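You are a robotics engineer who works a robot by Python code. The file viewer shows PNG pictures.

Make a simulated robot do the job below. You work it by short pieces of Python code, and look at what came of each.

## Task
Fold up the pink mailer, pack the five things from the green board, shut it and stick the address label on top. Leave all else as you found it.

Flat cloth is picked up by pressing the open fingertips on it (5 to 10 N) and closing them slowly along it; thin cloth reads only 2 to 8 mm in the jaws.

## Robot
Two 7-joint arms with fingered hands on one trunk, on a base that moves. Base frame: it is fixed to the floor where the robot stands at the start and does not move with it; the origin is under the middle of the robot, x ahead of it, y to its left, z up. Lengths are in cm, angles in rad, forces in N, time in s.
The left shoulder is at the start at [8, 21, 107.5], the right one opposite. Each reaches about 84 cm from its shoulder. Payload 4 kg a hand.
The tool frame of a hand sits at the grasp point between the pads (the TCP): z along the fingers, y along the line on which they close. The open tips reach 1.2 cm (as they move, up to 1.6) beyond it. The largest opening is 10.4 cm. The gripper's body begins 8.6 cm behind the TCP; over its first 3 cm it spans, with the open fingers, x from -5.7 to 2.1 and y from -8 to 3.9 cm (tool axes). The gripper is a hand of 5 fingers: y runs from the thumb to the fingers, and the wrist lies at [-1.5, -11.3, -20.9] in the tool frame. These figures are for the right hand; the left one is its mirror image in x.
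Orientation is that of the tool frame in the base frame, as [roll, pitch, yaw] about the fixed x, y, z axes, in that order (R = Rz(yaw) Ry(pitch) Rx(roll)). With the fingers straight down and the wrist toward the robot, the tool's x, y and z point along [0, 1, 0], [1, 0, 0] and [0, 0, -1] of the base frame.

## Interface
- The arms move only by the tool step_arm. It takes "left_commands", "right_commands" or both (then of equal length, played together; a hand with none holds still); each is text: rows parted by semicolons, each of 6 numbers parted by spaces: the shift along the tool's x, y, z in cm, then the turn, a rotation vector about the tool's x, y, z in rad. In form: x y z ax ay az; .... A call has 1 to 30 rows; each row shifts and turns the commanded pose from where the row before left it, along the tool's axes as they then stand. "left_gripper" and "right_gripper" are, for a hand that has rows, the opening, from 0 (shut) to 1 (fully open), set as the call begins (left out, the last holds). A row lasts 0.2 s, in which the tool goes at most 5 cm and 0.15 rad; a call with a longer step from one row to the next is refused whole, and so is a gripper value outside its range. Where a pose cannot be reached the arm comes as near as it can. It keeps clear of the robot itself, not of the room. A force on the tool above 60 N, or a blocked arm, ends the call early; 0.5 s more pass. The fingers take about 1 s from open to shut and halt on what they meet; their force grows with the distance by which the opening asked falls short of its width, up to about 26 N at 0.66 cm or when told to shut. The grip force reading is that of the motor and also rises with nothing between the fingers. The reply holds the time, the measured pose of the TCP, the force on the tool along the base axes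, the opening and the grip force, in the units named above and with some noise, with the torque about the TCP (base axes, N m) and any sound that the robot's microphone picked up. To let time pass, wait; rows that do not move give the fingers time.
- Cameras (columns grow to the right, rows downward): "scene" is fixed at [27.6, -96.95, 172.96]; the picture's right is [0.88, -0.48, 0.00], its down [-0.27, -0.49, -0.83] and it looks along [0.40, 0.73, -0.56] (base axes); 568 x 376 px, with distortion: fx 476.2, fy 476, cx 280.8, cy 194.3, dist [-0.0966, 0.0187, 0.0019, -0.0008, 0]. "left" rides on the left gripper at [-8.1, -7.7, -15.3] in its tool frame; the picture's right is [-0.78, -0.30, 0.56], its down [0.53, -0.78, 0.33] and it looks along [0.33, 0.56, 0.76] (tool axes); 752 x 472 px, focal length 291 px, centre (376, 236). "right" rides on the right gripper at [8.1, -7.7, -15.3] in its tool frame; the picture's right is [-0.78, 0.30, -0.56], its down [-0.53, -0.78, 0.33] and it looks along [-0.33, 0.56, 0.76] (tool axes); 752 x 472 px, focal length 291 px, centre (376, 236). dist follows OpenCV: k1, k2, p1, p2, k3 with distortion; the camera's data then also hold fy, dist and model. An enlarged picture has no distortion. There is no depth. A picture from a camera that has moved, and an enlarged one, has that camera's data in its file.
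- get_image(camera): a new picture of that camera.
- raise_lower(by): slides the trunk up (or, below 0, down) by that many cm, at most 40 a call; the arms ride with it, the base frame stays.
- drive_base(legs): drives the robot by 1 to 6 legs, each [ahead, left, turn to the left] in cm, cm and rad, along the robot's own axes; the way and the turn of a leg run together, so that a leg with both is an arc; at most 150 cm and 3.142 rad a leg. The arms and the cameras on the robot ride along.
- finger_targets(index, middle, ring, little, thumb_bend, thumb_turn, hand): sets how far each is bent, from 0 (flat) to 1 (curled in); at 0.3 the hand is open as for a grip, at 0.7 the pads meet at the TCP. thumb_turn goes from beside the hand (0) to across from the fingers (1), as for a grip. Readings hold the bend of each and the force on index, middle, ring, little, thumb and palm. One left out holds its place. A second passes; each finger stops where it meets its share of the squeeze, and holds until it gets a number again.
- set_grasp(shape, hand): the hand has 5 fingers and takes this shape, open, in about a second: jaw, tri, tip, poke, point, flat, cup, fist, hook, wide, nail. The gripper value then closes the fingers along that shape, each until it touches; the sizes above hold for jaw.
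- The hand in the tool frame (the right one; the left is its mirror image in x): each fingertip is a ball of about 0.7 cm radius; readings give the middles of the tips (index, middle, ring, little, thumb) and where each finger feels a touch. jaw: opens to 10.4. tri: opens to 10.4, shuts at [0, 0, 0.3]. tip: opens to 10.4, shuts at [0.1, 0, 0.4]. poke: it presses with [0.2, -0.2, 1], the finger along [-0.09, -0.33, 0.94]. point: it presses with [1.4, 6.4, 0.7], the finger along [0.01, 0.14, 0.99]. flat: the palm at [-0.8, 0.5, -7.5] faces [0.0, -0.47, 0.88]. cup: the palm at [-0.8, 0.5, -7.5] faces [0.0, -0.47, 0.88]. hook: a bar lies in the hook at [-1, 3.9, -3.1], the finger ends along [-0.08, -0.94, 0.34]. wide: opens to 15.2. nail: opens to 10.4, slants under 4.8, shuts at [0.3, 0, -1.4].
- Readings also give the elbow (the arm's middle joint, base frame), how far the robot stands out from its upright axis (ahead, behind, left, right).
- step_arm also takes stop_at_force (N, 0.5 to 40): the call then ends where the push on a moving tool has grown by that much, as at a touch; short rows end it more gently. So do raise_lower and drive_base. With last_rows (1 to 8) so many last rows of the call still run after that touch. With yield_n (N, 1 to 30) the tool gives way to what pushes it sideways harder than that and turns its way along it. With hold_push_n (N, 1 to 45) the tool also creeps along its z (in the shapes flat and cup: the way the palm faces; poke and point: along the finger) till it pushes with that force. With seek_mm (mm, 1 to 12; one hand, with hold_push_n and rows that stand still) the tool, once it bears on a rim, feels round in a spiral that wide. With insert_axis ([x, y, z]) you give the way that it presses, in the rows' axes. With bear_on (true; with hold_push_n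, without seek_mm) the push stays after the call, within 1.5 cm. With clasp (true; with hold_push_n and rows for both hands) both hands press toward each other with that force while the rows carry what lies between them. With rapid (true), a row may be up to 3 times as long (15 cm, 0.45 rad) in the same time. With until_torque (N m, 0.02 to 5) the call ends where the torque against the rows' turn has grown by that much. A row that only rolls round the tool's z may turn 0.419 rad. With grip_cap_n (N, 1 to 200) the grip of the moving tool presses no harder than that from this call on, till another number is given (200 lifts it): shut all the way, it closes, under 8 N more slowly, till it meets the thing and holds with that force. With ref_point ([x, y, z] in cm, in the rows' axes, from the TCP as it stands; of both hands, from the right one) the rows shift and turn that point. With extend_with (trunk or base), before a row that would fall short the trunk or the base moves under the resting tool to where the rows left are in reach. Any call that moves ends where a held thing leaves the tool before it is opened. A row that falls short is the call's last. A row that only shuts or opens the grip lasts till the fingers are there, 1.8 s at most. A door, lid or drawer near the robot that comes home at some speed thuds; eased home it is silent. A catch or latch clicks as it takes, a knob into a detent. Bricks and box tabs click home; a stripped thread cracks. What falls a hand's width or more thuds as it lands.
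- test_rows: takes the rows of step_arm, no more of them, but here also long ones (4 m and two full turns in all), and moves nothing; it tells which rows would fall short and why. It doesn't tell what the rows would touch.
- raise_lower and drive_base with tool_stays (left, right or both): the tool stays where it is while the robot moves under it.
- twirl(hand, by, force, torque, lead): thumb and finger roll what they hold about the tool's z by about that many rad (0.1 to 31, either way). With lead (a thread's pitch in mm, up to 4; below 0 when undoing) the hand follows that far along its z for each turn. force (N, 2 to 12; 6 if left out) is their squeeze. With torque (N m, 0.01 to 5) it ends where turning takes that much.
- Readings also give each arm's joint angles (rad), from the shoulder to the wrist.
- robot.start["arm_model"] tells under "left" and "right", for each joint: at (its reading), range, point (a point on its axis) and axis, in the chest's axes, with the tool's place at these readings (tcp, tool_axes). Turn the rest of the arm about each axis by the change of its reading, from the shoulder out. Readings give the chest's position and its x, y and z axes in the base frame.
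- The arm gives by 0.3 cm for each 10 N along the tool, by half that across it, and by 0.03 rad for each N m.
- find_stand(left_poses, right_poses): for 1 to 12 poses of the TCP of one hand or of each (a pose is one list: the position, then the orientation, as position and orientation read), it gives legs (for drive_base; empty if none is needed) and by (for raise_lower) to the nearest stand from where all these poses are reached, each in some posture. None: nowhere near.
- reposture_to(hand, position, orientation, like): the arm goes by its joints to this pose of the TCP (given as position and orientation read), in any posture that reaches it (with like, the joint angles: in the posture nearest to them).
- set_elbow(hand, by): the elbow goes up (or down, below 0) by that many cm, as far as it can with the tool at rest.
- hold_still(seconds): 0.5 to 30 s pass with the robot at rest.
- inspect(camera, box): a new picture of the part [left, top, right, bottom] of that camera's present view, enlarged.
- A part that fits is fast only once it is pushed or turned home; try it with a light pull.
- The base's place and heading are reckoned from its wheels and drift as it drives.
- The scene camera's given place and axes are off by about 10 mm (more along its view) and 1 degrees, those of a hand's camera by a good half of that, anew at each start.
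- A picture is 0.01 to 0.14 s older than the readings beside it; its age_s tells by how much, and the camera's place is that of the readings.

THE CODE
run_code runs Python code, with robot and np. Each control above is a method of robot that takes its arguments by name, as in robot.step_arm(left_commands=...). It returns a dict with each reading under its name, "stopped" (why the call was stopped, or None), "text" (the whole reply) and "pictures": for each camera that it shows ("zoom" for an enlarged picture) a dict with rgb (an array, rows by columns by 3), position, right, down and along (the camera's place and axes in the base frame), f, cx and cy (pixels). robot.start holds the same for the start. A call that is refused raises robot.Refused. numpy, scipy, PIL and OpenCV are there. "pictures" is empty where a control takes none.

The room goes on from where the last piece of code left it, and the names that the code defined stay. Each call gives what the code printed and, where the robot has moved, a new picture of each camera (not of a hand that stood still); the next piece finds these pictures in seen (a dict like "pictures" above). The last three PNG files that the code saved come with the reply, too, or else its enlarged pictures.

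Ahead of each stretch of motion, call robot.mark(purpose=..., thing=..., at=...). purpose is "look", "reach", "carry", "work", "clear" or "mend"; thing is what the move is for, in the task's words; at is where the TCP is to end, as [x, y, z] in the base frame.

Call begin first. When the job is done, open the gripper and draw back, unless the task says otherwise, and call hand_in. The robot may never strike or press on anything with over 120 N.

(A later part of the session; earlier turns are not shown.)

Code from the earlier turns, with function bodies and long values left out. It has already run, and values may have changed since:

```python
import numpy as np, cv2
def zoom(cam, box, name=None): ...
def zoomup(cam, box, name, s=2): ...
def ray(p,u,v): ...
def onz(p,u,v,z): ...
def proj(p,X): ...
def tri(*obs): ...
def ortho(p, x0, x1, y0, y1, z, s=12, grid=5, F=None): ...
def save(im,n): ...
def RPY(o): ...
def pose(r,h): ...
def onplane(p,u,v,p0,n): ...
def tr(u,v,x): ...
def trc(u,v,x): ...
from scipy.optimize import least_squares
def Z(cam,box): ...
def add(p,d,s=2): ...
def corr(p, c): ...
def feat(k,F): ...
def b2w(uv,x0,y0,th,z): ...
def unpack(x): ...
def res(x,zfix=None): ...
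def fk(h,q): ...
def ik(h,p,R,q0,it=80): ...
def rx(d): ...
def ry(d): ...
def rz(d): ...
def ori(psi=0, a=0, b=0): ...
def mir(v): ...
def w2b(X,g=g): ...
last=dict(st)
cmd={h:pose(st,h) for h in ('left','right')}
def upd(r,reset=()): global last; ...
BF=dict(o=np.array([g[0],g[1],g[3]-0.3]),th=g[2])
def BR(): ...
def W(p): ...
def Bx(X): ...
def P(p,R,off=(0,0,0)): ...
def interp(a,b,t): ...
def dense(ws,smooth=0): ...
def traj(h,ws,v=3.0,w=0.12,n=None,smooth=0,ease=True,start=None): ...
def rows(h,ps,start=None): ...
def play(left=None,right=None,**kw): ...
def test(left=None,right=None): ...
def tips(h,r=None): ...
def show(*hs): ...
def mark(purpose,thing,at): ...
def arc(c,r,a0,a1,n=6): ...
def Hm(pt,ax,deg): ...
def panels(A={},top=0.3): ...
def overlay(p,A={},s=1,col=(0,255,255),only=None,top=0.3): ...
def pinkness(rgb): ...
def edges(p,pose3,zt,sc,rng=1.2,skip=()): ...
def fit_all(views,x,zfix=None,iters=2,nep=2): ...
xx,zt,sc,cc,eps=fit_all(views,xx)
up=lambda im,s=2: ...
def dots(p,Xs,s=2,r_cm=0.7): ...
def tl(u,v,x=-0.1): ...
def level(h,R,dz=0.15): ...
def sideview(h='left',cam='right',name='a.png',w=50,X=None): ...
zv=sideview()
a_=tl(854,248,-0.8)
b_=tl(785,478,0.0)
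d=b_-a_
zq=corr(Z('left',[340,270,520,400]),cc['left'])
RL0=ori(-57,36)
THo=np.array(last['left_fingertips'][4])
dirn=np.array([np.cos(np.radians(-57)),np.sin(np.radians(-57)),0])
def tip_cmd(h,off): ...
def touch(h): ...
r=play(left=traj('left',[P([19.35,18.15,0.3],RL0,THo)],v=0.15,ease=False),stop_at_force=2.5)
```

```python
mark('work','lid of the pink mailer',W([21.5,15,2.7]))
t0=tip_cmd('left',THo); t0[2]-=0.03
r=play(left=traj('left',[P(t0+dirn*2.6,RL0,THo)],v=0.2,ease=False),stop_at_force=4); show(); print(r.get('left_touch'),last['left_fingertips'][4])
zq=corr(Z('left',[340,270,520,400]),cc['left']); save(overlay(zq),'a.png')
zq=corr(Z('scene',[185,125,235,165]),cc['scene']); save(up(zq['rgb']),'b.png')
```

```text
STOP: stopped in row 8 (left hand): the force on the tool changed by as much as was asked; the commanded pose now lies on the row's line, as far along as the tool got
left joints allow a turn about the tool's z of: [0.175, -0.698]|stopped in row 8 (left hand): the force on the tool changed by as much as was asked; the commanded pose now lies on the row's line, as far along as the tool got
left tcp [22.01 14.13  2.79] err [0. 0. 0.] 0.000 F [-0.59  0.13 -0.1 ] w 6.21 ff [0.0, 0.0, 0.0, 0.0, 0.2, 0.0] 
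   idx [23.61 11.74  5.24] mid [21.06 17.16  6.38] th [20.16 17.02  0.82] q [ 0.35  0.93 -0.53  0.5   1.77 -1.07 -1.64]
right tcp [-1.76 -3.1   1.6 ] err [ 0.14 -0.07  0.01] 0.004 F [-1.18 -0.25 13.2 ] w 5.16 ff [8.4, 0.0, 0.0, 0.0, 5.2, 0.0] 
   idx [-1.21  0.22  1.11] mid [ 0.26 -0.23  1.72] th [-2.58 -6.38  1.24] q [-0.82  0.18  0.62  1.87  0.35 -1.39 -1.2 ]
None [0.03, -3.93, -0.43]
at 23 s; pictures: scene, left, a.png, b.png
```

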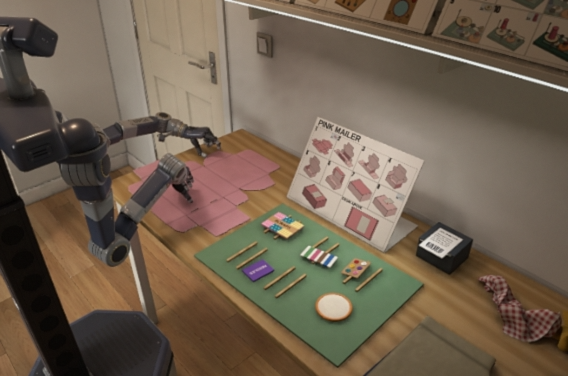

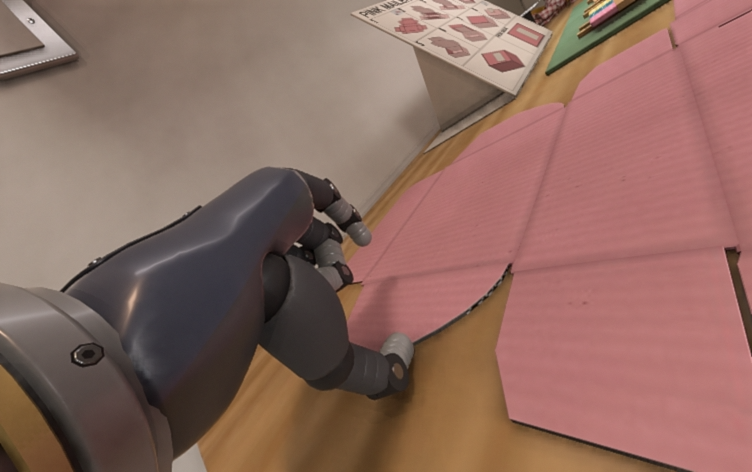

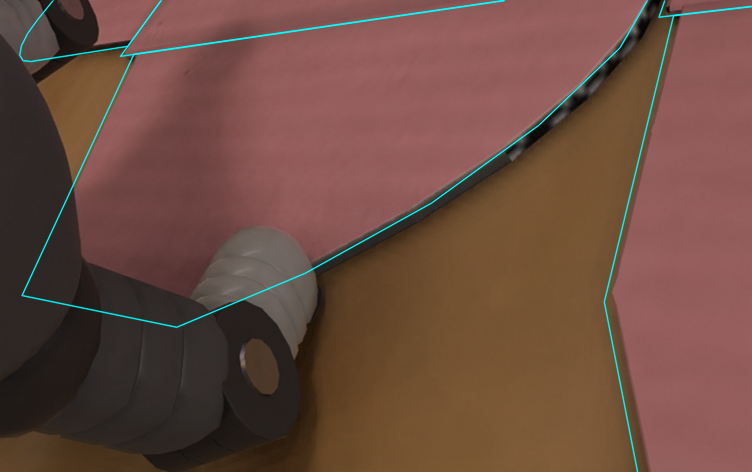

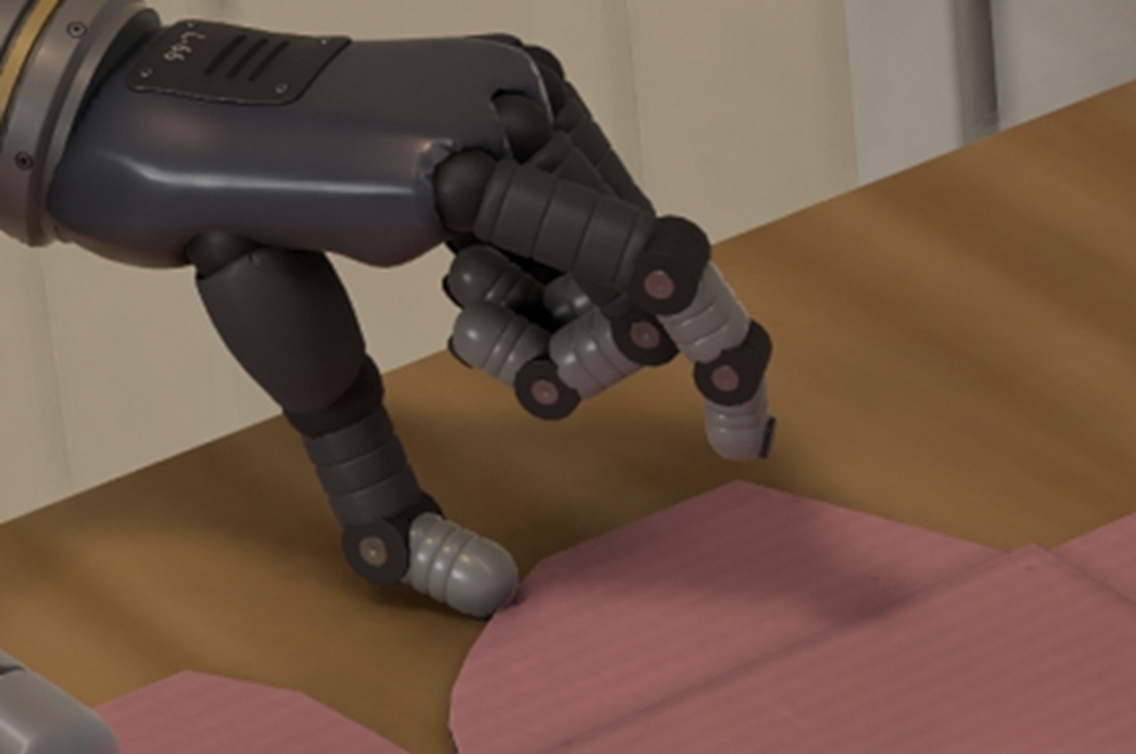

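```python
t0=tips('left')[4]; print(t0)
Rr=5.9
def fl(phi,pre): 
    f=np.radians(phi); return t0+np.array([0,-Rr*(1-np.cos(f)),Rr*np.sin(f)])+dirn*pre
ws=[P(fl(0,0.25)+[0,0,-0.08],RL0,THo)]+[P(fl(p,0.3),RL0,THo) for p in (3,7,12,17,22)]
r=play(left=traj('left',ws,v=0.3,ease=False)); show(); print(r.get('left_touch'),last['left_fingertips'][4])
zq=corr(Z('scene',[175,115,285,190]),cc['scene']); save(up(zq['rgb']),'b.png')
```

```text
[20.16 17.02  0.82]
left joints allow a turn about the tool's z of: [0.349, -0.698]
left tcp [22.22 13.4   5.04] err [ 0.03 -0.03  0.06] 0.005 F [-0.23  0.36  0.7 ] w 6.26 ff [0.0, 0.0, 0.1, 0.0, 0.0, 0.0] 
   idx [23.81 10.99  7.48] mid [21.26 16.4   8.64] th [20.4  16.3   3.08] q [ 0.36  0.92 -0.55  0.6   1.73 -1.06 -1.55]
right tcp [-1.7  -3.07  1.65] err [ 0.2  -0.04  0.06] 0.004 F [-1.6   1.07 13.3 ] w 5.15 ff [7.5, 0.0, 0.0, 0.0, 6.5, 0.1] 
   idx [-1.26  0.07  1.16] mid [ 0.31 -0.2   1.78] th [-2.52 -6.35  1.29] q [-0.82  0.18  0.62  1.87  0.35 -1.39 -1.2 ]
None [0.03, -3.93, -0.43]
at 26 s; pictures: scene, left, b.png
```

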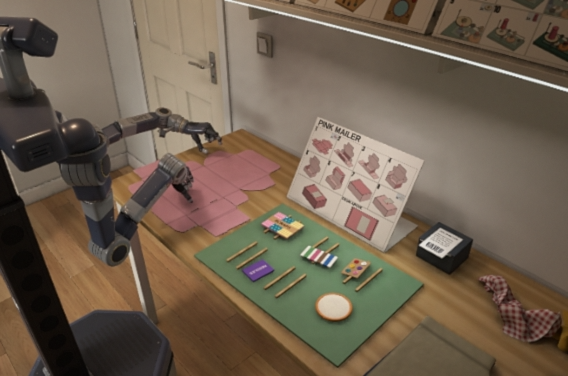

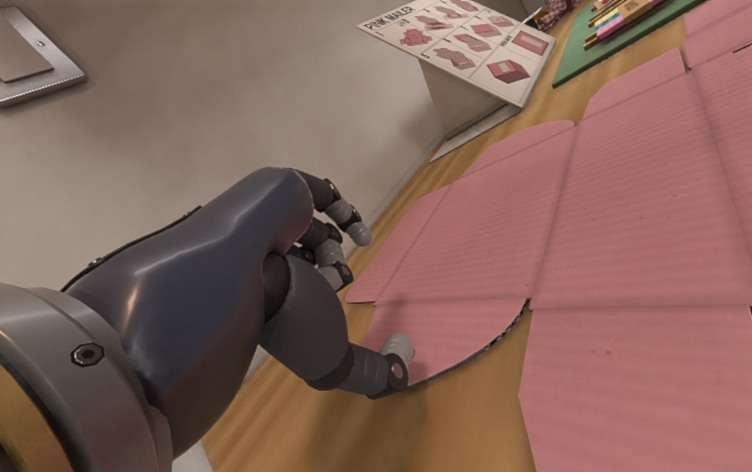

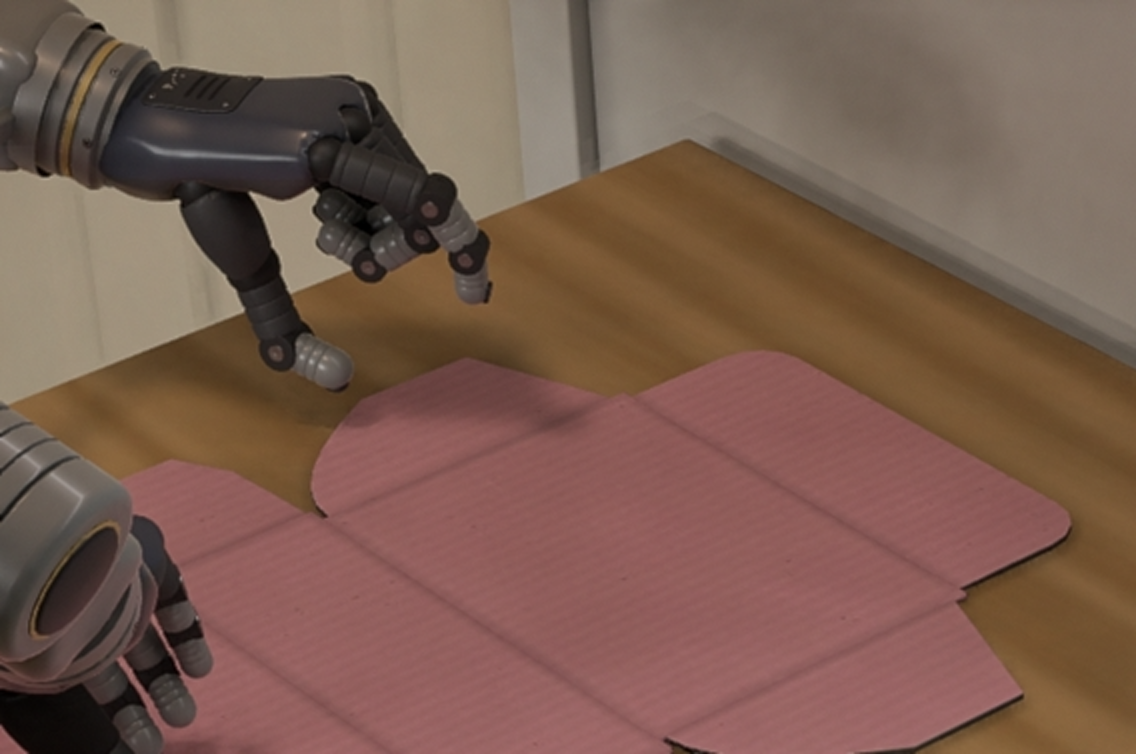

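```python
def drift(p,e0,e1):
    R=rz(np.degrees(e1[2]-e0[2])); q=dict(p)
    q['position']=R@(np.array(p['position'])-[e0[0],e0[1],0])+[e1[0],e1[1],0]
    for k in ('right','down','along'): q[k]=R@np.array(p[k])
    return q
DR=[eps[0].copy(),eps[1].copy()]
def cz(cam,box=None):
    p=Z(cam,box) if box else robot.get_image(camera=cam)['pictures'][cam]
    p=corr(p,cc[cam]); p['cam']=cam
    return drift(p,*DR) if cam=='scene' else p
def fitpose(ps,skip=(),x=None,rng=1.0):
    x=np.r_[BF['o'][:2],BF['th']] if x is None else x; zt=BF['o'][2]+0.3
    for it in range(3):
        ED=[edges(p,x,zt,1,rng=rng if it==0 else 0.6,skip=skip) for p in ps]
        XS=[np.array([onz(p,*uv,zt)[:2] for _,_,uv in ed]) for p,ed in zip(ps,ED)]
        def rs(x):
            r=[]
            for ed,X in zip(ED,XS):
                if not ed: continue
                q=np.array([a for a,_,_ in ed]); nn=np.array([a for _,a,_ in ed]); b=(X-x[:2])@rz(np.degrees(x[2]))[:2,:2]
                rr=((b-q)*nn).sum(1)/0.1; r+=list(rr/np.sqrt(1+rr**2/2))
            return np.array(r)
        so=least_squares(rs,x); x=so.x
    print([len(e) for e in ED],'rms %.2f'%np.sqrt(np.mean(so.fun**2)),'shift',Bx([x[0],x[1],BF['o'][2]])[:2],'deg %.2f'%np.degrees(x[2]-BF['th']))
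    return x
ps=cz('scene',[125,140,285,240]); x1=fitpose([ps]); pl_=cz('left',[330,100,752,472]); fitpose([pl_]); pr_=cz('right'); fitpose([pr_])
save(overlay(ps,s=2),'a.png')
```

```text
[168] rms 0.55 shift [ 0.11 -0.03] deg -0.48
[62] rms 0.60 shift [-0.1 -0.3] deg -0.44
[55] rms 0.55 shift [0.33 0.19] deg -0.34
at 26 s; pictures: a.png
```

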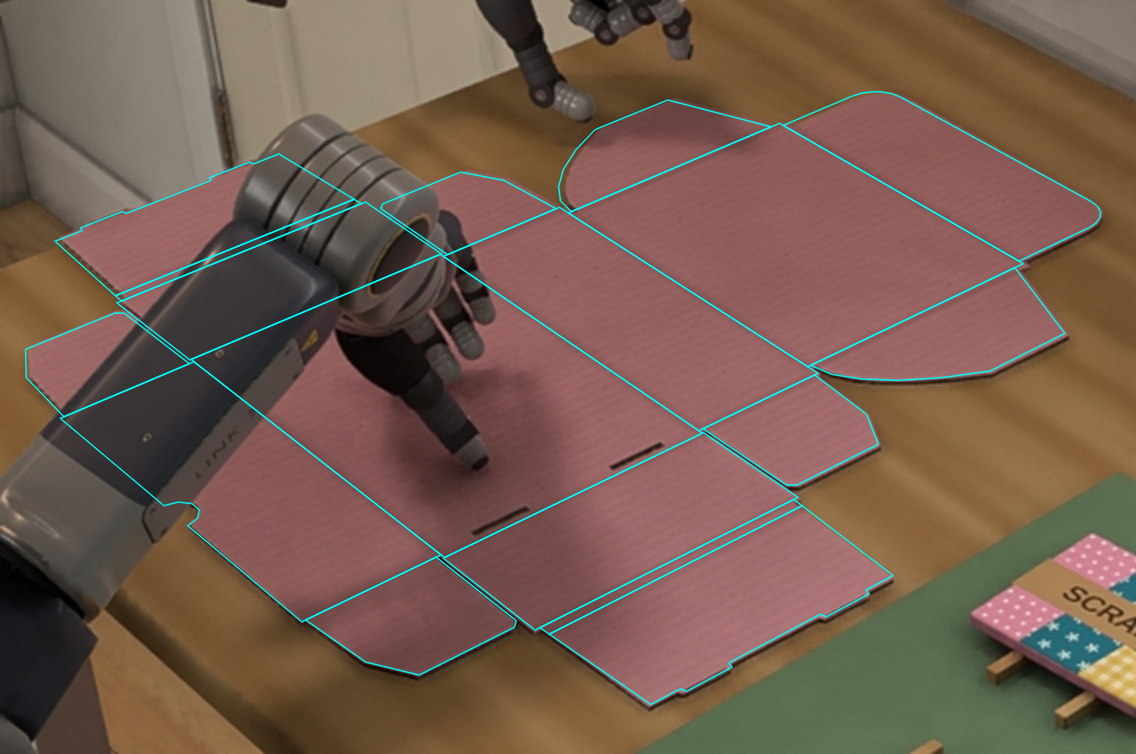

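```python
BF['o']=np.array([x1[0],x1[1],77.98]); BF['th']=x1[2]
MCPs=np.array([[1.2,2.85,-7.85],[-0.9,3.1,-7.9],[-2.8,2.7,-8.0],[-4.5,1.9,-8.2]])
LEN=[(4.55,2.6,1.8),(4.7,2.8,1.8),(4.5,2.7,1.8),(3.7,2.0,1.6)]
def chain(base,tip,L,cpl,sgn):
    d=np.array(tip)-base; D_=np.linalg.norm(d[1:]); best=None
    for k in np.arange(0,2.0,0.02):
        an=np.array([0,k*cpl[0],k*(cpl[0]+cpl[1])])*sgn; e=np.array([np.sum(L*np.sin(an)),np.sum(L*np.cos(an))])
        er=abs(np.linalg.norm(e)-D_)
        if best is None or er<best[0]: best=(er,an,e)
    an=best[1]+np.arctan2(d[1],d[2])-np.arctan2(*best[2]); J=[base]
    for l,a_ in zip(L,an): J.append(J[-1]+[d[0]*l/sum(L),l*np.sin(a_),l*np.cos(a_)])
    J[-1]=np.array(tip,float); return J
def seg(a,b,r,r2=None):
    a=np.array(a,float);b=np.array(b,float);n=max(2,int(np.linalg.norm(b-a)/0.7)+1)
    return [np.r_[a+(b-a)*t,r+((r2 or r)-r)*t] for t in np.linspace(0,1,n)]
def handpts(h,tp=None):
    tp=np.array(last[h+'_fingertips'] if tp is None else tp,float).copy()
    if h=='left': tp[:,0]*=-1
    S=[];N=[]
    def ad(n,s): S.extend(s); N.extend([n]*len(s))
    for i,n in enumerate(('idx','mid','ring','lit')):
        J=chain(MCPs[i],tp[i],np.array(LEN[i]),(1,0.7),-1)
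        ad(n,seg(J[0],J[1],1.0,0.92)+seg(J[1],J[2],0.9,0.8)); ad(n+'tip',seg(J[2],J[3],0.78,0.75))
    J=chain(np.array([0.3,-3.1,-9.7]),tp[4],np.array([4.4,3.3,2.3]),(0.15,1),1)
    ad('th',seg(J[0],J[1],1.5,1.3)+seg(J[1],J[2],1.05,0.95)); ad('thtip',seg(J[2],J[3],0.85))
    for x in (0.9,-1.6,-4.2):
        ad('palm',seg([x,1.2,-8.9],[x*0.7-0.3,-4.5,-12.2],1.7,2.0))
    ad('wrist',seg([-1.4,-6.3,-14.2],[-1.5,-11.3,-20.9],3.3,4.5)); ad('cam',seg([8.3,-8.3,-16.3],[8.6,-8.8,-17.3],2.2)+seg([8,-8.5,-17],[1,-8,-17],0.8))
    S=np.array(S)
    if h=='left': S[:,0]*=-1
    return S,np.array(N)
def place(HP,ps):
    S,N=HP; return Bx(ps[0]+S[:,:3]@ps[1].T),S[:,3],N
def pdist(X,pl):
    c=pl.mean(0); _,_,Vt=np.linalg.svd(pl-c); q=(X-c)@Vt.T; pp=((pl-c)@Vt.T)[:,:2].astype(np.float32)
    d=np.array([max(0,-cv2.pointPolygonTest(pp,(float(a),float(b)),True)) for a,b in q[:,:2]])
    return np.hypot(d,q[:,2])-0.11
TAB=dict(front=-20.3,left=27.1)
def clear(HP,ps,A={},thr=0.6,table=True):
    X,r,N=place(HP,ps); o={}
    for n,pl in panels(A,0.13).items():
        d=pdist(X,pl)-r
        for k in set(N[d<thr]): o[n+'-'+k]=round(float(d[N==k].min()),1)
    if table:
        d=np.linalg.norm(np.c_[np.maximum(TAB['front']-X[:,0],0),np.maximum(X[:,1]-TAB['left'],0),np.maximum(X[:,2],0)+np.maximum(-4-X[:,2],0)],axis=1)-r
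        for k in set(N[d<thr]): o['tab-'+k]=round(float(d[N==k].min()),1)
    return o
def hh(H1,p1,H2,p2):
    X,r,N=place(H1,p1); Y,s,M=place(H2,p2); d=np.linalg.norm(X[:,None]-Y[None],axis=2)-r[:,None]-s[None]; i,j=np.unravel_index(d.argmin(),d.shape); return round(float(d.min()),1),N[i],M[j]
def draw(items,A={},name='d.png',s=9):
    ims=[]
    for ax in ((1,0),(1,2),(0,2)):
        im=np.full((520,560,3),255,np.uint8); sg=-1 if ax[0]==1 else 1; y0=260 if ax[1]==0 else 420
        f=lambda X:np.c_[280+sg*X[:,ax[0]]*s,y0-X[:,ax[1]]*s].astype(np.int32)
        for (HP,ps),col in zip(items,[(60,60,200),(40,160,40),(200,120,0),(120,120,120)]*3):
            X,r,N=place(HP,ps)
            for c,rr in zip(f(X),r): cv2.circle(im,tuple(map(int,c)),int(rr*s),col,1)
        for n,pl in panels(A).items(): cv2.polylines(im,[f(pl)],True,(220,0,100),1)
        ims.append(im)
    save(np.hstack(ims),name)
FLAT=np.array([[-1.3,10.65,-3.6],[0.9,11.2,-3.5],[2.9,10.6,-3.7],[4.7,8.4,-4.7],[0,-3.94,-0.45]])
IDX=FLAT[0]
q0=last['left_joint angles']
for Dd,dv,zs_ in ((44,0,114),(44,3,110),(44,4,106),(42,4,110),(40,0,110),(48,4,104)):
    out=[]
    for k,p,R in (('lid0-50',[22.5,15.5,-1.5],ori(-50,28)),('lid0-65',[22.5,15.5,-1.5],ori(-65,28)),('lid0-80',[22.5,15.5,-1.5],ori(-80,28)),('lid45',[18,10,10],ori(-75,25)),('lid115',[3,9.5,12],ori(-85,25)),('F0',[-13,2,-1.5],ori(-45,28)),('F1',[-6,2,6],ori(-45,10)),('S0',[0,26,-1.5],ori(-75,28)),('S1',[0,13,13],ori(-85,10))):
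        pt=np.array(p)+[Dd,-dv,78-zs_]-R@IDX
        q,e,mg,Pp=ik('left',pt,R,q0); out.append(f"{k}:{'X%.0f'%e if e>0.3 else '%.2f'%mg}")
    print(Dd,dv,zs_,' '.join(out))
```

```text
44 0 114 lid0-50:0.50 lid0-65:X26 lid0-80:X44 lid45:0.58 lid115:0.53 F0:0.42 F1:0.32 S0:0.35 S1:0.54
44 3 110 lid0-50:0.76 lid0-65:X1 lid0-80:X39 lid45:0.61 lid115:0.56 F0:0.34 F1:0.22 S0:0.39 S1:0.56
44 4 106 lid0-50:0.92 lid0-65:0.38 lid0-80:X32 lid45:0.62 lid115:0.57 F0:0.30 F1:0.15 S0:0.40 S1:0.54
42 4 110 lid0-50:0.89 lid0-65:0.36 lid0-80:X32 lid45:0.64 lid115:0.58 F0:0.27 F1:0.18 S0:0.38 S1:0.58
40 0 110 lid0-50:0.89 lid0-65:0.40 lid0-80:X30 lid45:0.59 lid115:0.52 F0:0.23 F1:0.12 S0:0.33 S1:0.52
48 4 104 lid0-50:0.74 lid0-65:X8 lid0-80:X39 lid45:0.57 lid115:0.54 F0:0.40 F1:0.24 S0:0.41 S1:0.51
at 26 s; pictures: none, as the robot has not moved
```

```python
DS=np.array([-8.3,13.0,0])
mark('carry','pink mailer',cmd['right'][0]+BR()@DS)
x,y,hd=last['robot x, y, heading']; tg=W(DS+[-44,0,0])[:2]; d=rz(-np.degrees(hd))[:2,:2]@(tg-[x,y]); print(d,BF['th']-hd)
r=upd(robot.drive_base(legs=[[float(d[0]),float(d[1]),0]],tool_stays='right'),('left','right')); print(r['stopped'],r.get('right_still pressing with')); show()
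p0,R0_=cmd['right']
r=play(right=traj('right',[(p0+BR()@DS,R0_)],v=1.1),hold_push_n=8); show('right')
```

```text
[-4.78 12.67] -0.018231557447550034
None 14
left tcp [16.81 26.35  4.98] err [0. 0. 0.] 0.000 F [ 0.03  0.61 -0.6 ] w 6.26 ff [0.0, 0.1, 0.0, 0.1, 0.0, 0.0] 
   idx [18.43 23.95  7.42] mid [15.82 29.34  8.58] th [14.95 29.23  3.01] q [ 0.36  0.92 -0.55  0.59  1.73 -1.06 -1.55]
right tcp [-1.9  -3.11  1.61] err [0. 0. 0.] 0.000 F [-0.19 -3.74 13.4 ] w 5.19 ff [11.9, 0.0, 0.1, 0.0, 2.3, 0.1] 
   idx [-1.43  0.15  1.02] mid [ 0.1  -0.23  1.74] th [-2.7  -6.4   1.25] q [-0.43  0.35  0.74  1.71  0.45 -1.63 -1.62]
right joints allow a turn about the tool's z of: [4.363, -1.047]
right tcp [-9.97 10.01  1.65] err [0. 0. 0.] 0.000 F [ 3.33 -3.57 14.3 ] w 5.25 ff [11.1, 0.0, 0.1, 0.1, 3.5, 0.1] 
   idx [-9.5  13.45  1.21] mid [-7.98 12.89  1.8 ] th [-10.77   6.72   1.27] q [-0.81  0.05  0.52  1.97  0.36 -1.34 -1.09]
at 33 s; pictures: scene, right, left
```

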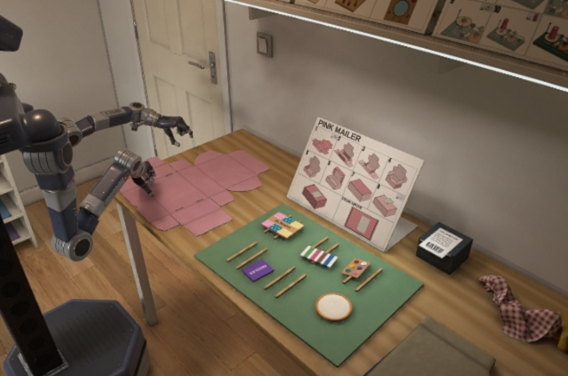

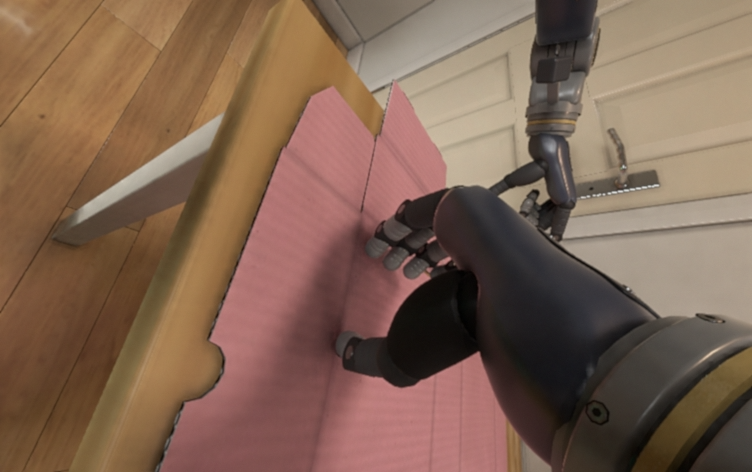

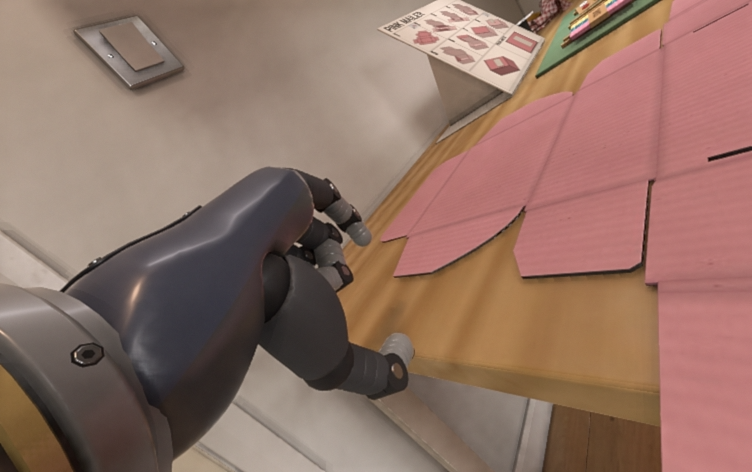

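```python
print(r.get('right_touch'),last['right_fingertips'],r.get('right_still pressing with'))
ps=cz('scene',[105,135,275,245]); save(ortho(ps,-28,42,-32,42,78.28,s=14,F=(BF['o'][:2],BF['th'])),'a.png')
```

```text
[[1.04, 3.6, 1.19], None, None, None, [0.46, -3.8, 1.16]] [[0.63, 3.43, 0.36], [-1.09, 3.31, 0.42], [-2.69, 3.4, -0.02], [-4.29, 3.68, -1.2], [0.01, -3.39, 0.27]] None
at 33 s; pictures: a.png
```

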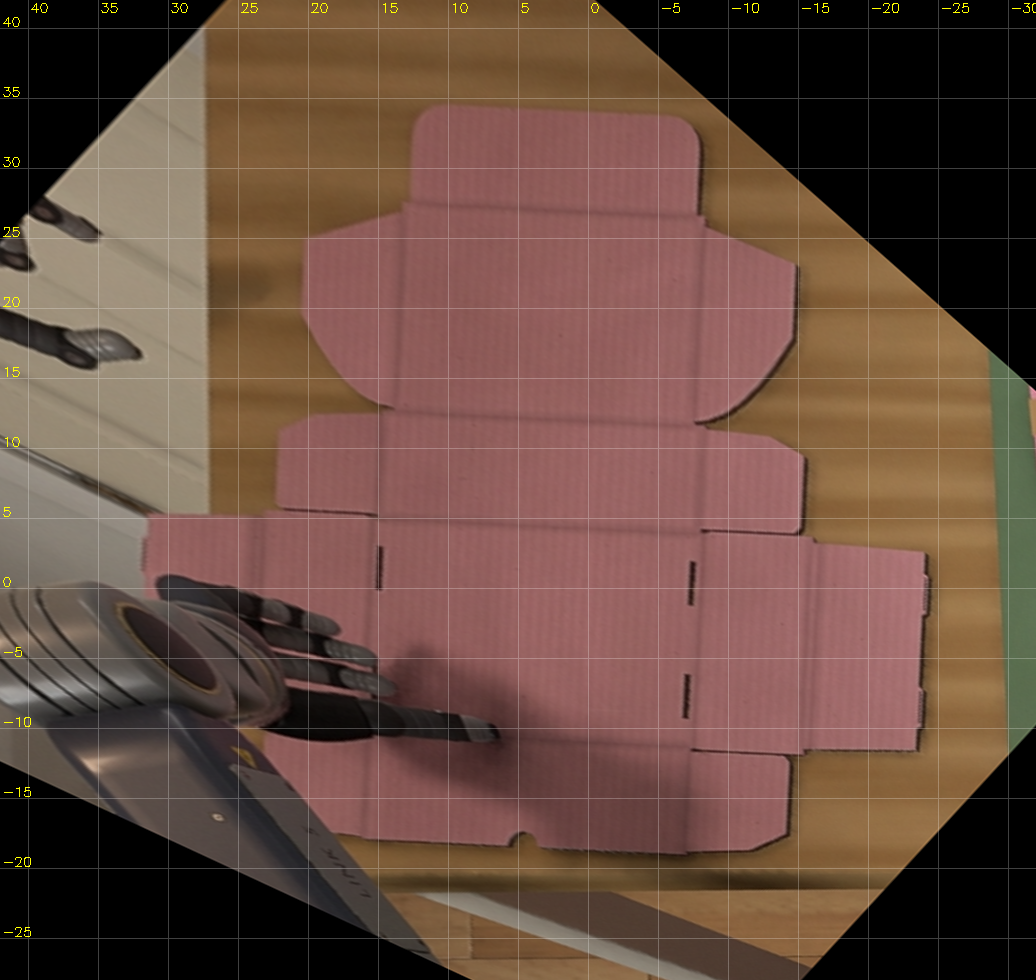

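```python
TF=dict(o=BF['o'].copy(),th=BF['th']+np.radians(0.5))  # table frame: the blank's first place
x0=np.r_[W([-3.1,4.1,0])[:2],BF['th']-np.radians(2.6)]
xs=fitpose([ps],x=x0.copy()); pl_=cz('left',[330,20,752,472]); xl=fitpose([pl_],x=xs.copy()); pr_=cz('right'); xr=fitpose([pr_],x=xs.copy()); xh=fitpose([pl_,pr_],x=xs.copy())
```

```text
[173] rms 0.54 shift [-3.14  3.98] deg -2.77
[81] rms 0.73 shift [-3.28  3.42] deg -2.54
[52] rms 0.63 shift [-3.14  4.14] deg -2.90
[84, 43] rms 0.83 shift [-3.21  3.6 ] deg -2.97
at 33 s; pictures: 075_zoom.png
```

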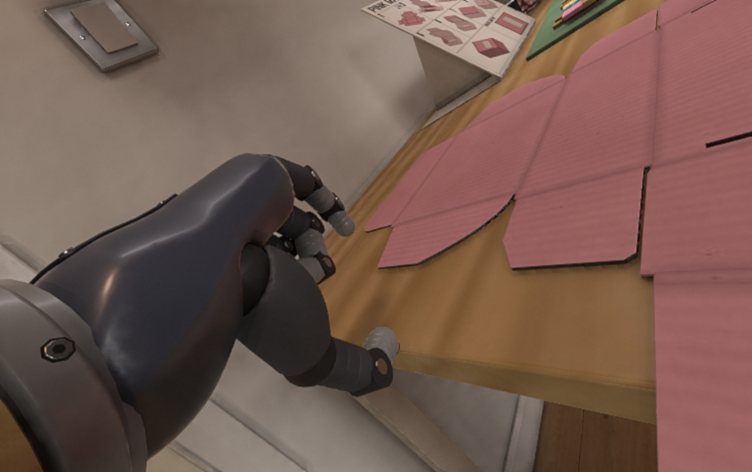

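```python
goal=dict(o=W(DS),th=TF['th'])
BF['o']=np.array([xs[0],xs[1],77.98]); BF['th']=xs[2]
mark('mend','pink mailer',W([-1.3,-2,1.4]))
RH=ry(-20)@ori(82,0)
c0=Bx(cmd['right'][0])
r=play(right=traj('right',[P(c0+[0.3,-0.3,1.5],RH),P([-1.3,-2,3.0],RH),P([-1.3,-2,2.3],RH)],v=1.6,smooth=0.8),right_gripper=1.0); show('right'); print(last['right_fingertips'])
RH2=level('right',RH,0.1); ti=np.array(last['right_fingertips'][0]); t=tips('right')[0]
r=play(right=traj('right',[P([t[0],t[1],1.5],RH2,ti),P([t[0],t[1],0.3],RH2,ti)],v=0.3,ease=False),stop_at_force=4)
r=play(right=[cmd['right']]*3,hold_push_n=7); show('right'); print(r.get('right_touch'),last['right_fingertips'])
```

```text
right joints allow a turn about the tool's z of: [4.887, -0.698]
right tcp [-1.51 -2.1   1.43] err [-0.21 -0.1  -0.87] 0.022 F [ 0.44 -0.38  0.4 ] w 10.11 ff [0.1, 0.0, 0.1, 0.0, 0.2, 0.0] 
   idx [-1.31  3.77  1.12] mid [0.39 3.59 1.62] th [-2.22 -7.96  1.03] q [-0.5   0.29  0.65  1.77  0.5  -1.64 -1.52]
[[0.68, 5.84, 0.32], [-1.1, 5.89, 0.4], [-2.8, 5.94, 0.0], [-4.22, 5.41, -1.74], [0.03, -5.91, 0.19]]
STOP: stopped in row 4 (right hand): the force on the tool changed by as much as was asked; the commanded pose now lies on the row's line, as far along as the tool got
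right joints allow a turn about the tool's z of: [4.887, -0.698]|stopped in row 4 (right hand): the force on the tool changed by as much as was asked; the commanded pose now lies on the row's line, as far along as the tool got
right joints allow a turn about the tool's z of: [4.887, -0.698]
right tcp [-1.92 -1.87  1.39] err [0. 0. 0.] 0.000 F [-0.65  2.23  6.6 ] w 9.64 ff [6.9, 0.0, 0.0, 0.0, 0.2, 0.1] 
   idx [-1.59  3.62  0.9 ] mid [0.05 3.8  1.48] th [-2.86 -7.79  1.05] q [-0.51  0.27  0.64  1.78  0.48 -1.63 -1.49]
[[1.01, 5.97, 0.88], None, None, None, None] [[0.59, 5.48, 0.42], [-1.1, 5.89, 0.4], [-2.8, 5.94, 0.0], [-4.22, 5.41, -1.74], [0.19, -6.0, 0.18]]
at 38 s; pictures: scene, right
```

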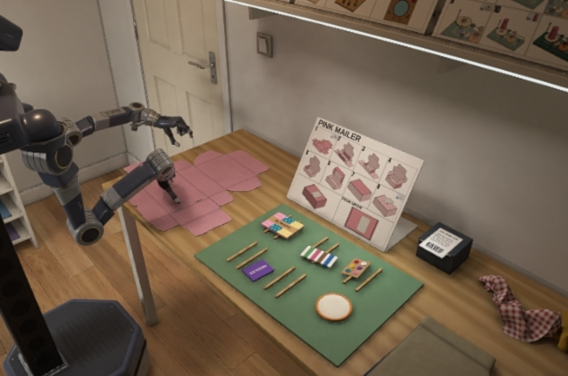

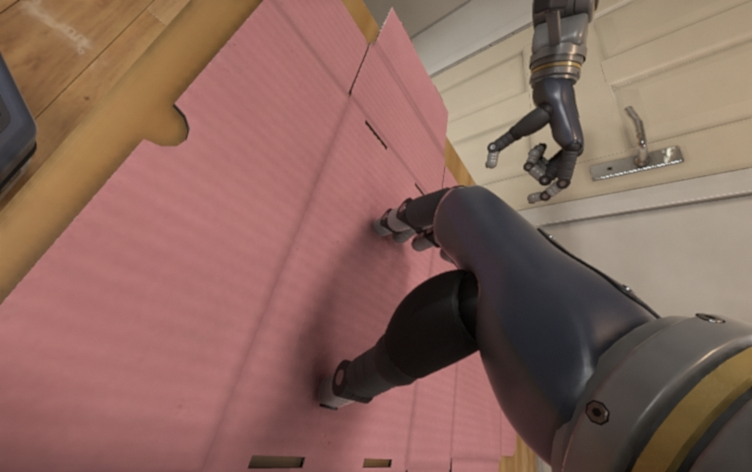

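```python
def frameT(F,ps):  # pose rigid with the box, moved to frame F
    R=rz(np.degrees(F['th']-BF['th'])); return (F['o']+R@(ps[0]-BF['o']),R@ps[1])
mark('carry','pink mailer',frameT(goal,cmd['right'])[0])
p0,R0_=cmd['right']; ti=np.array(last['right_fingertips'][0])
R1_=R0_@rx(1.5); 
if (R1_@(np.array(last['right_fingertips'][4])-ti))[2]>(R0_@(np.array(last['right_fingertips'][4])-ti))[2]: R1_=R0_@rx(-1.5)
pA=(p0+R0_@ti-R1_@ti,R1_); pB=frameT(goal,pA)
r=play(right=[pA]+traj('right',[interp(pA,pB,0.3)],v=0.7,start=pA),hold_push_n=8); show('right'); print(r.get('right_touch'))
exp=np.r_[BF['o'][:2]*0.7+goal['o'][:2]*0.3,BF['th']*0.7+goal['th']*0.3]; print(Bx([*exp[:2],78]))
ps=cz('scene',[105,135,275,245]); xs=fitpose([ps],x=exp.copy(),rng=1.5)
```

```text
right joints allow a turn about the tool's z of: [4.887, -0.873]
right tcp [-3.23  0.23  1.22] err [0. 0. 0.] 0.000 F [ 1.48 -1.46  8.9 ] w 9.87 ff [2.7, 0.0, 0.0, 0.0, 5.8, 0.1] 
   idx [-3.33  6.28  0.92] mid [-1.37  5.93  1.4 ] th [-3.73 -5.79  1.04] q [-0.57  0.22  0.61  1.82  0.5  -1.58 -1.44]
[[1.14, 6.07, 0.71], None, None, None, [0.09, -6.54, 0.6]]
[-1.68  2.63  0.02]
[2] rms 0.00 shift [ 20.39 -40.59] deg 30.72
at 40 s; pictures: scene, right, 082_zoom.png
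```

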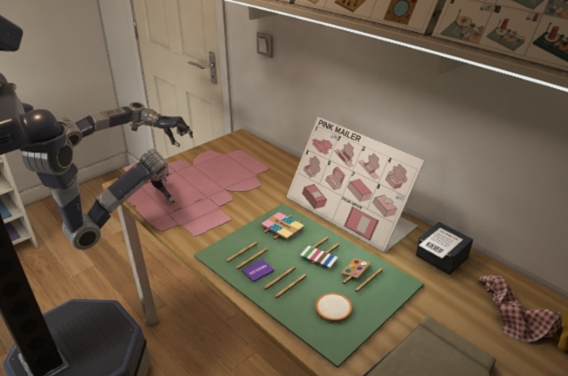

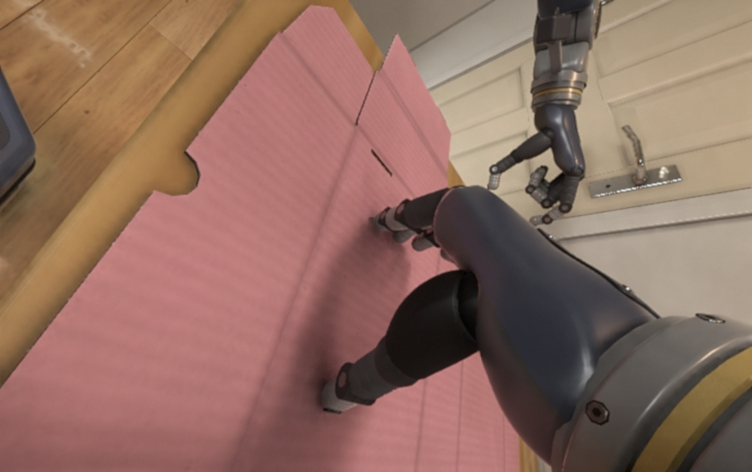

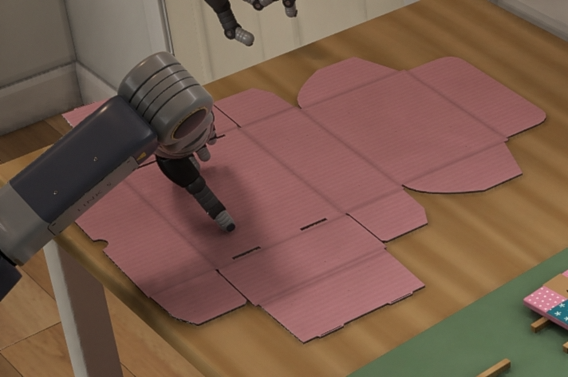

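```python
xs=fitpose([ps],rng=1.6); print(last['right_fingertips'],last['right_ft_force'],r.get('right_mean force'))
zq=cz('right',[300,330,400,440]); zq2=cz('right',[340,180,450,270]); save(np.vstack([zq['rgb'],zq2['rgb']]),'a.png')
save(up(cz('scene',[150,175,195,210])['rgb']),'b.png')
```

```text
[157] rms 0.55 shift [-0.34  0.27] deg -0.03
[[0.94, 5.99, 0.21], [-1.1, 5.89, 0.4], [-2.8, 5.94, 0.0], [-4.28, 5.35, -1.81], [-0.21, -6.04, 0.05]] [1.7, -1.2, 8.9] None
at 40 s; pictures: a.png, b.png
```

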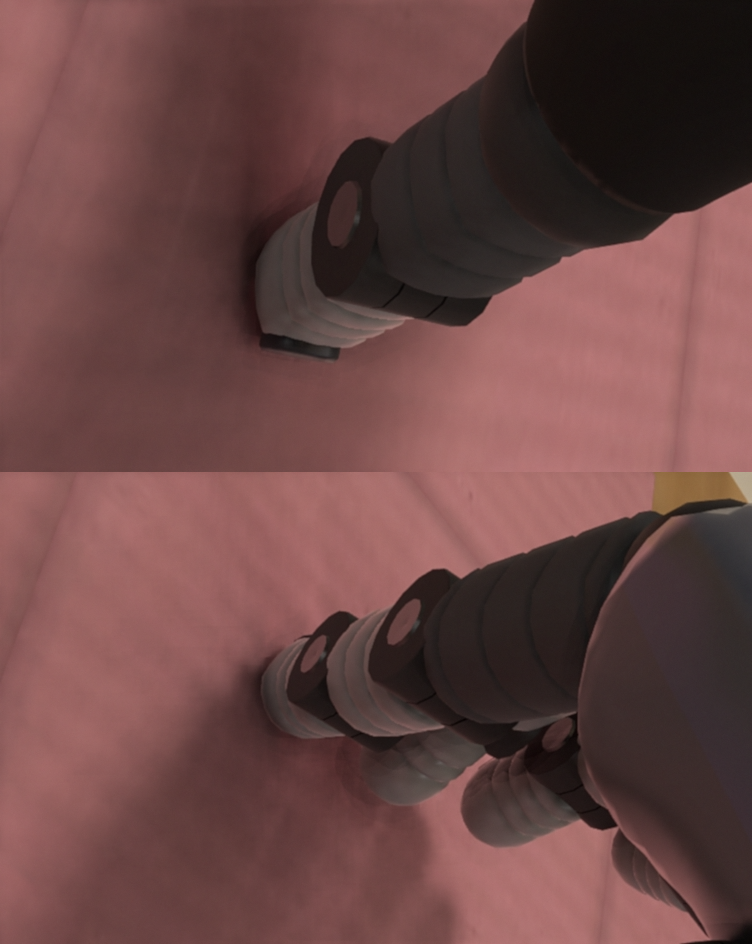

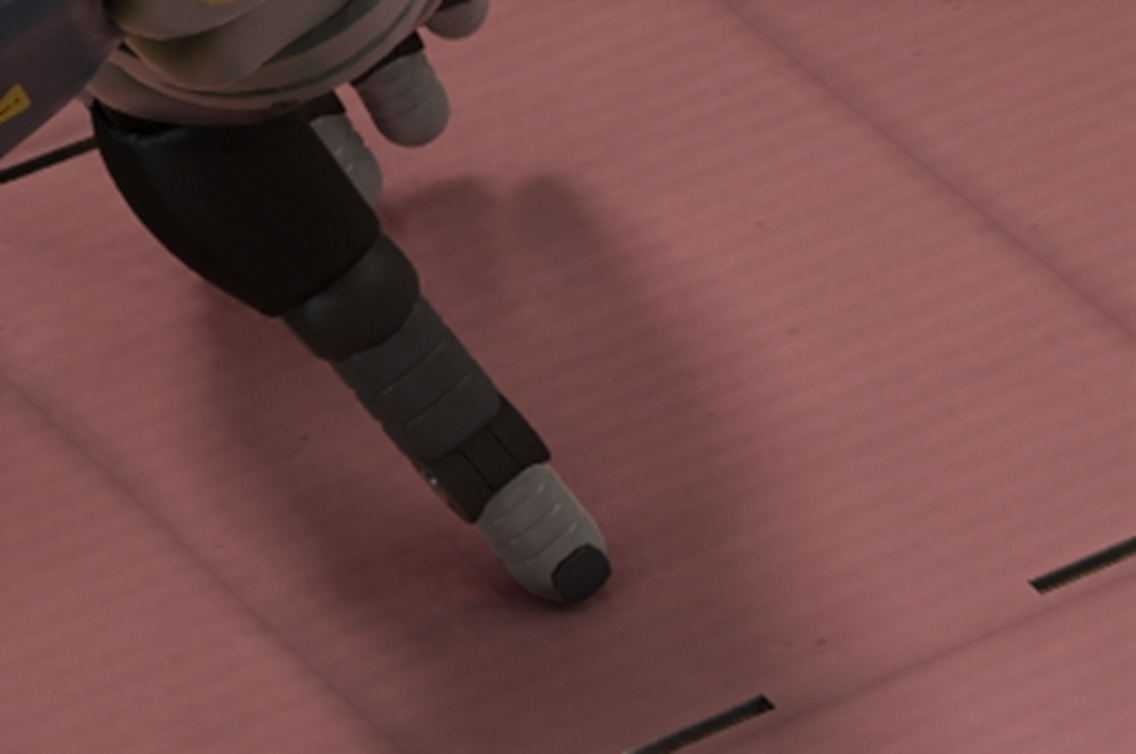

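```python
BF['o']=np.array([xs[0],xs[1],77.98]); BF['th']=xs[2]
def Tx(X): return (np.array(X,float)-TF['o'])@rz(np.degrees(TF['th']))
def clear(HP,ps,A={},thr=0.6,table=True):
    X,r,N=place(HP,ps); o={}
    for n,pl in panels(A,0.13).items():
        d=pdist(X,pl)-r
        for k in set(N[d<thr]): o[n+'-'+str(k)]=round(float(d[N==k].min()),1)
    if table:
        X=Tx(BF['o']+X@BR().T)
        d=np.linalg.norm(np.c_[np.maximum(TAB['front']-X[:,0],0),np.maximum(X[:,1]-TAB['left'],0),np.maximum(X[:,2],0)+np.maximum(-4-X[:,2],0)],axis=1)-r
        for k in set(N[d<thr]): o['tab-'+str(k)]=round(float(d[N==k].min()),1)
    return o
def JAW(h,w):
    y=w/2+0.72; t=np.array([[0.6,y,0.38],[-1.1,y,0.42],[-2.75,y+.1,0],[-4.3,y+.2,-1.4],[0,-y-.05,0.28]])
    if h=='left': t[:,0]*=-1
    return t
def chk(h,ps,HP,A={},thr=0.6):
    for i,p in enumerate(ps):
        c=clear(HP,p,A[i] if isinstance(A,list) else A,thr)
        if c: print(i,c)
def ikpath(h,ps):
    q=last[h+'_joint angles']; C=np.array(last['chest axes']).T; c=np.array(last['chest position']); o=[]
    for p,R in ps:
        q,e,mg,Pp=ik(h,C.T@(p-c),C.T@R,q,30); o.append('X' if e>0.3 else '%.1f'%mg)
    print(h,' '.join(o),q)
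RP=ori(-62,80); hd_=np.array([np.cos(np.radians(-62)),np.sin(np.radians(-62)),0]); pin=np.array([-4.2,25.7,0.12])
print(Bx(cmd['left'][0]),Tx(W(pin)))
wl=[P([10,31,6],ori(-60,50)),P(pin-hd_*7+[0,0,1.5],ori(-62,74)),P(pin-hd_*4.5,RP),P(pin,RP)]
tl_=traj('left',wl,v=2.5,smooth=2); chk('left',tl_,handpts('left',JAW('left',5))); ikpath('left',tl_); test(left=tl_)
```

```text
[19.17 23.04  4.98] [-6.14 30.2   0.12]
left 0.6 0.6 0.6 0.6 0.5 0.5 0.4 0.4 0.3 0.3 0.2 0.2 0.1 0.1 0.1 0.2 [ 0.62  0.37 -0.24  0.61  2.06 -1.86 -2.11]
left_commands every row is in reach
left fingertips at the last pose, as now bent (base frame): [[55.3, 71.3, 81.9], [52.9, 75.9, 78.5], [53.7, 77.5, 78.3], [54.1, 78.7, 78.4], [54.4, 72.4, 74.3]]
at 40 s; pictures: scene
```

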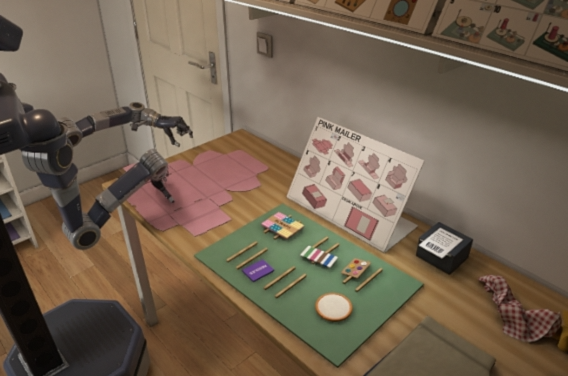

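```python
print(ikpath('left',[frameT(goal,p) for p in tl_[-1:]]))
mark('reach','pink mailer',W(pin))
upd(robot.set_grasp(shape='jaw',hand='left'))
c0=Bx(cmd['right'][0]); Rh=BR().T@cmd['right'][1]
hov=frameT(goal,P([-0.8,-3,4.2],Rh))
n=20
tl_=traj('left',wl,smooth=2,n=n); tr_=traj('right',[P(c0+[0,0,3],Rh),hov],smooth=1,n=12)
r=play(tl_,tr_,left_gripper=0.42); cmd['right']=pose(last,'right'); show()
save(up(cz('left',[280,150,520,400])['rgb'],1),'a.png')
```

```text
left X [ 1.08  0.35 -0.5   0.65  2.06 -2.01 -2.04]
None
left joints allow a turn about the tool's z of: [0.873, -4.887]|right joints allow a turn about the tool's z of: [4.712, -0.698]
left tcp [-4.08 25.71  0.01] err [ 0.12  0.01 -0.11] 0.004 F [ 0.03  0.2  -0.2 ] w 4.39 ff [0.0, 0.1, 0.0, 0.0, 0.0, 0.1] 
   idx [-4.2  24.66  2.76] mid [-2.69 25.42  2.77] th [-4.16 25.88 -3.04] q [ 0.66  0.37 -0.33  0.61  2.11 -1.84 -2.12]
right tcp [-6.34  5.63  3.53] err [0. 0. 0.] 0.000 F [-0.46 -0.94 -0.4 ] w 10.14 ff [0.0, 0.1, 0.0, 0.0, 0.0, 0.0] 
   idx [-6.49 11.53  3.17] mid [-4.85 11.45  3.66] th [-6.65 -0.27  3.17] q [-0.68  0.21  0.51  1.91  0.46 -1.6  -1.27]
at 46 s; pictures: scene, right, left, a.png
```

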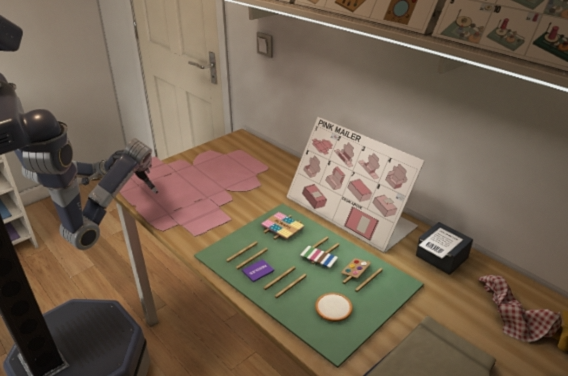

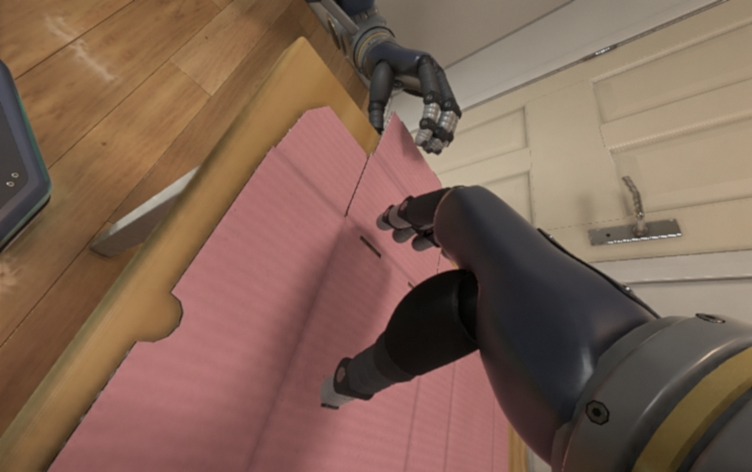

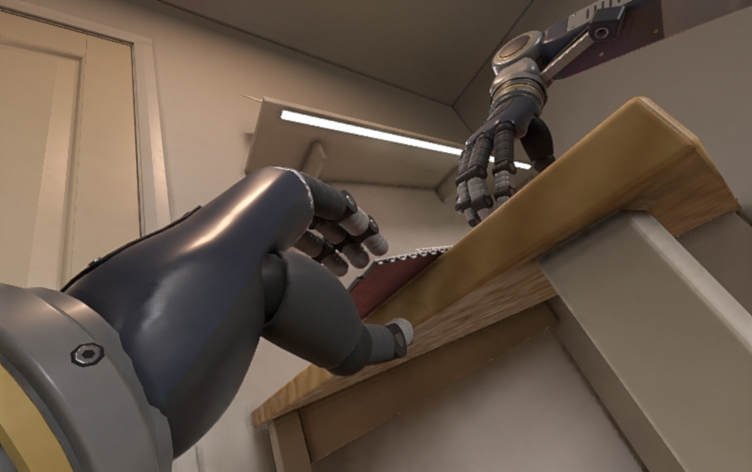

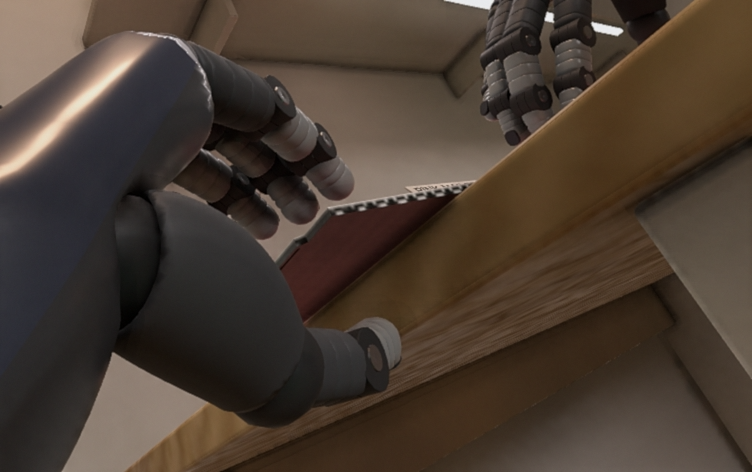

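```python
r=play(left=[cmd['left']],left_gripper=0.0,grip_cap_n=12); show('left'); print(last['left_fingertips'],last['left_gripper_force'])
endp=frameT(goal,P(Bx(cmd['left'][0])+[0,0,0.1],ori(-62,75)))
tl_=traj('left',[endp],v=1.2); test(left=tl_)
```

```text
left joints allow a turn about the tool's z of: [0.873, -4.887]
left tcp [-4.09 25.71  0.01] err [ 0.11  0.01 -0.11] 0.004 F [-0.01 -0.71  1.  ] w 0.04 ff [2.4, 1.3, 0.4, 0.1, 3.3, 0.1] 
   idx [-4.4  24.93  0.87] mid [-2.93 25.74  0.93] th [-4.   25.55 -0.77] q [ 0.66  0.37 -0.33  0.61  2.11 -1.84 -2.12]
[[-0.64, 0.94, 0.38], [1.04, 0.99, 0.35], [2.64, 0.8, 0.08], [4.27, 0.59, -1.22], [0.0, -0.74, 0.31]] 12.0
left_commands every row is in reach
left fingertips at the last pose, as now bent (base frame): [[47.0, 77.7, 78.9], [48.3, 78.8, 78.9], [49.2, 80.2, 78.9], [49.7, 82.1, 79.0], [47.1, 78.5, 77.4]]
at 49 s; pictures: scene, left
```

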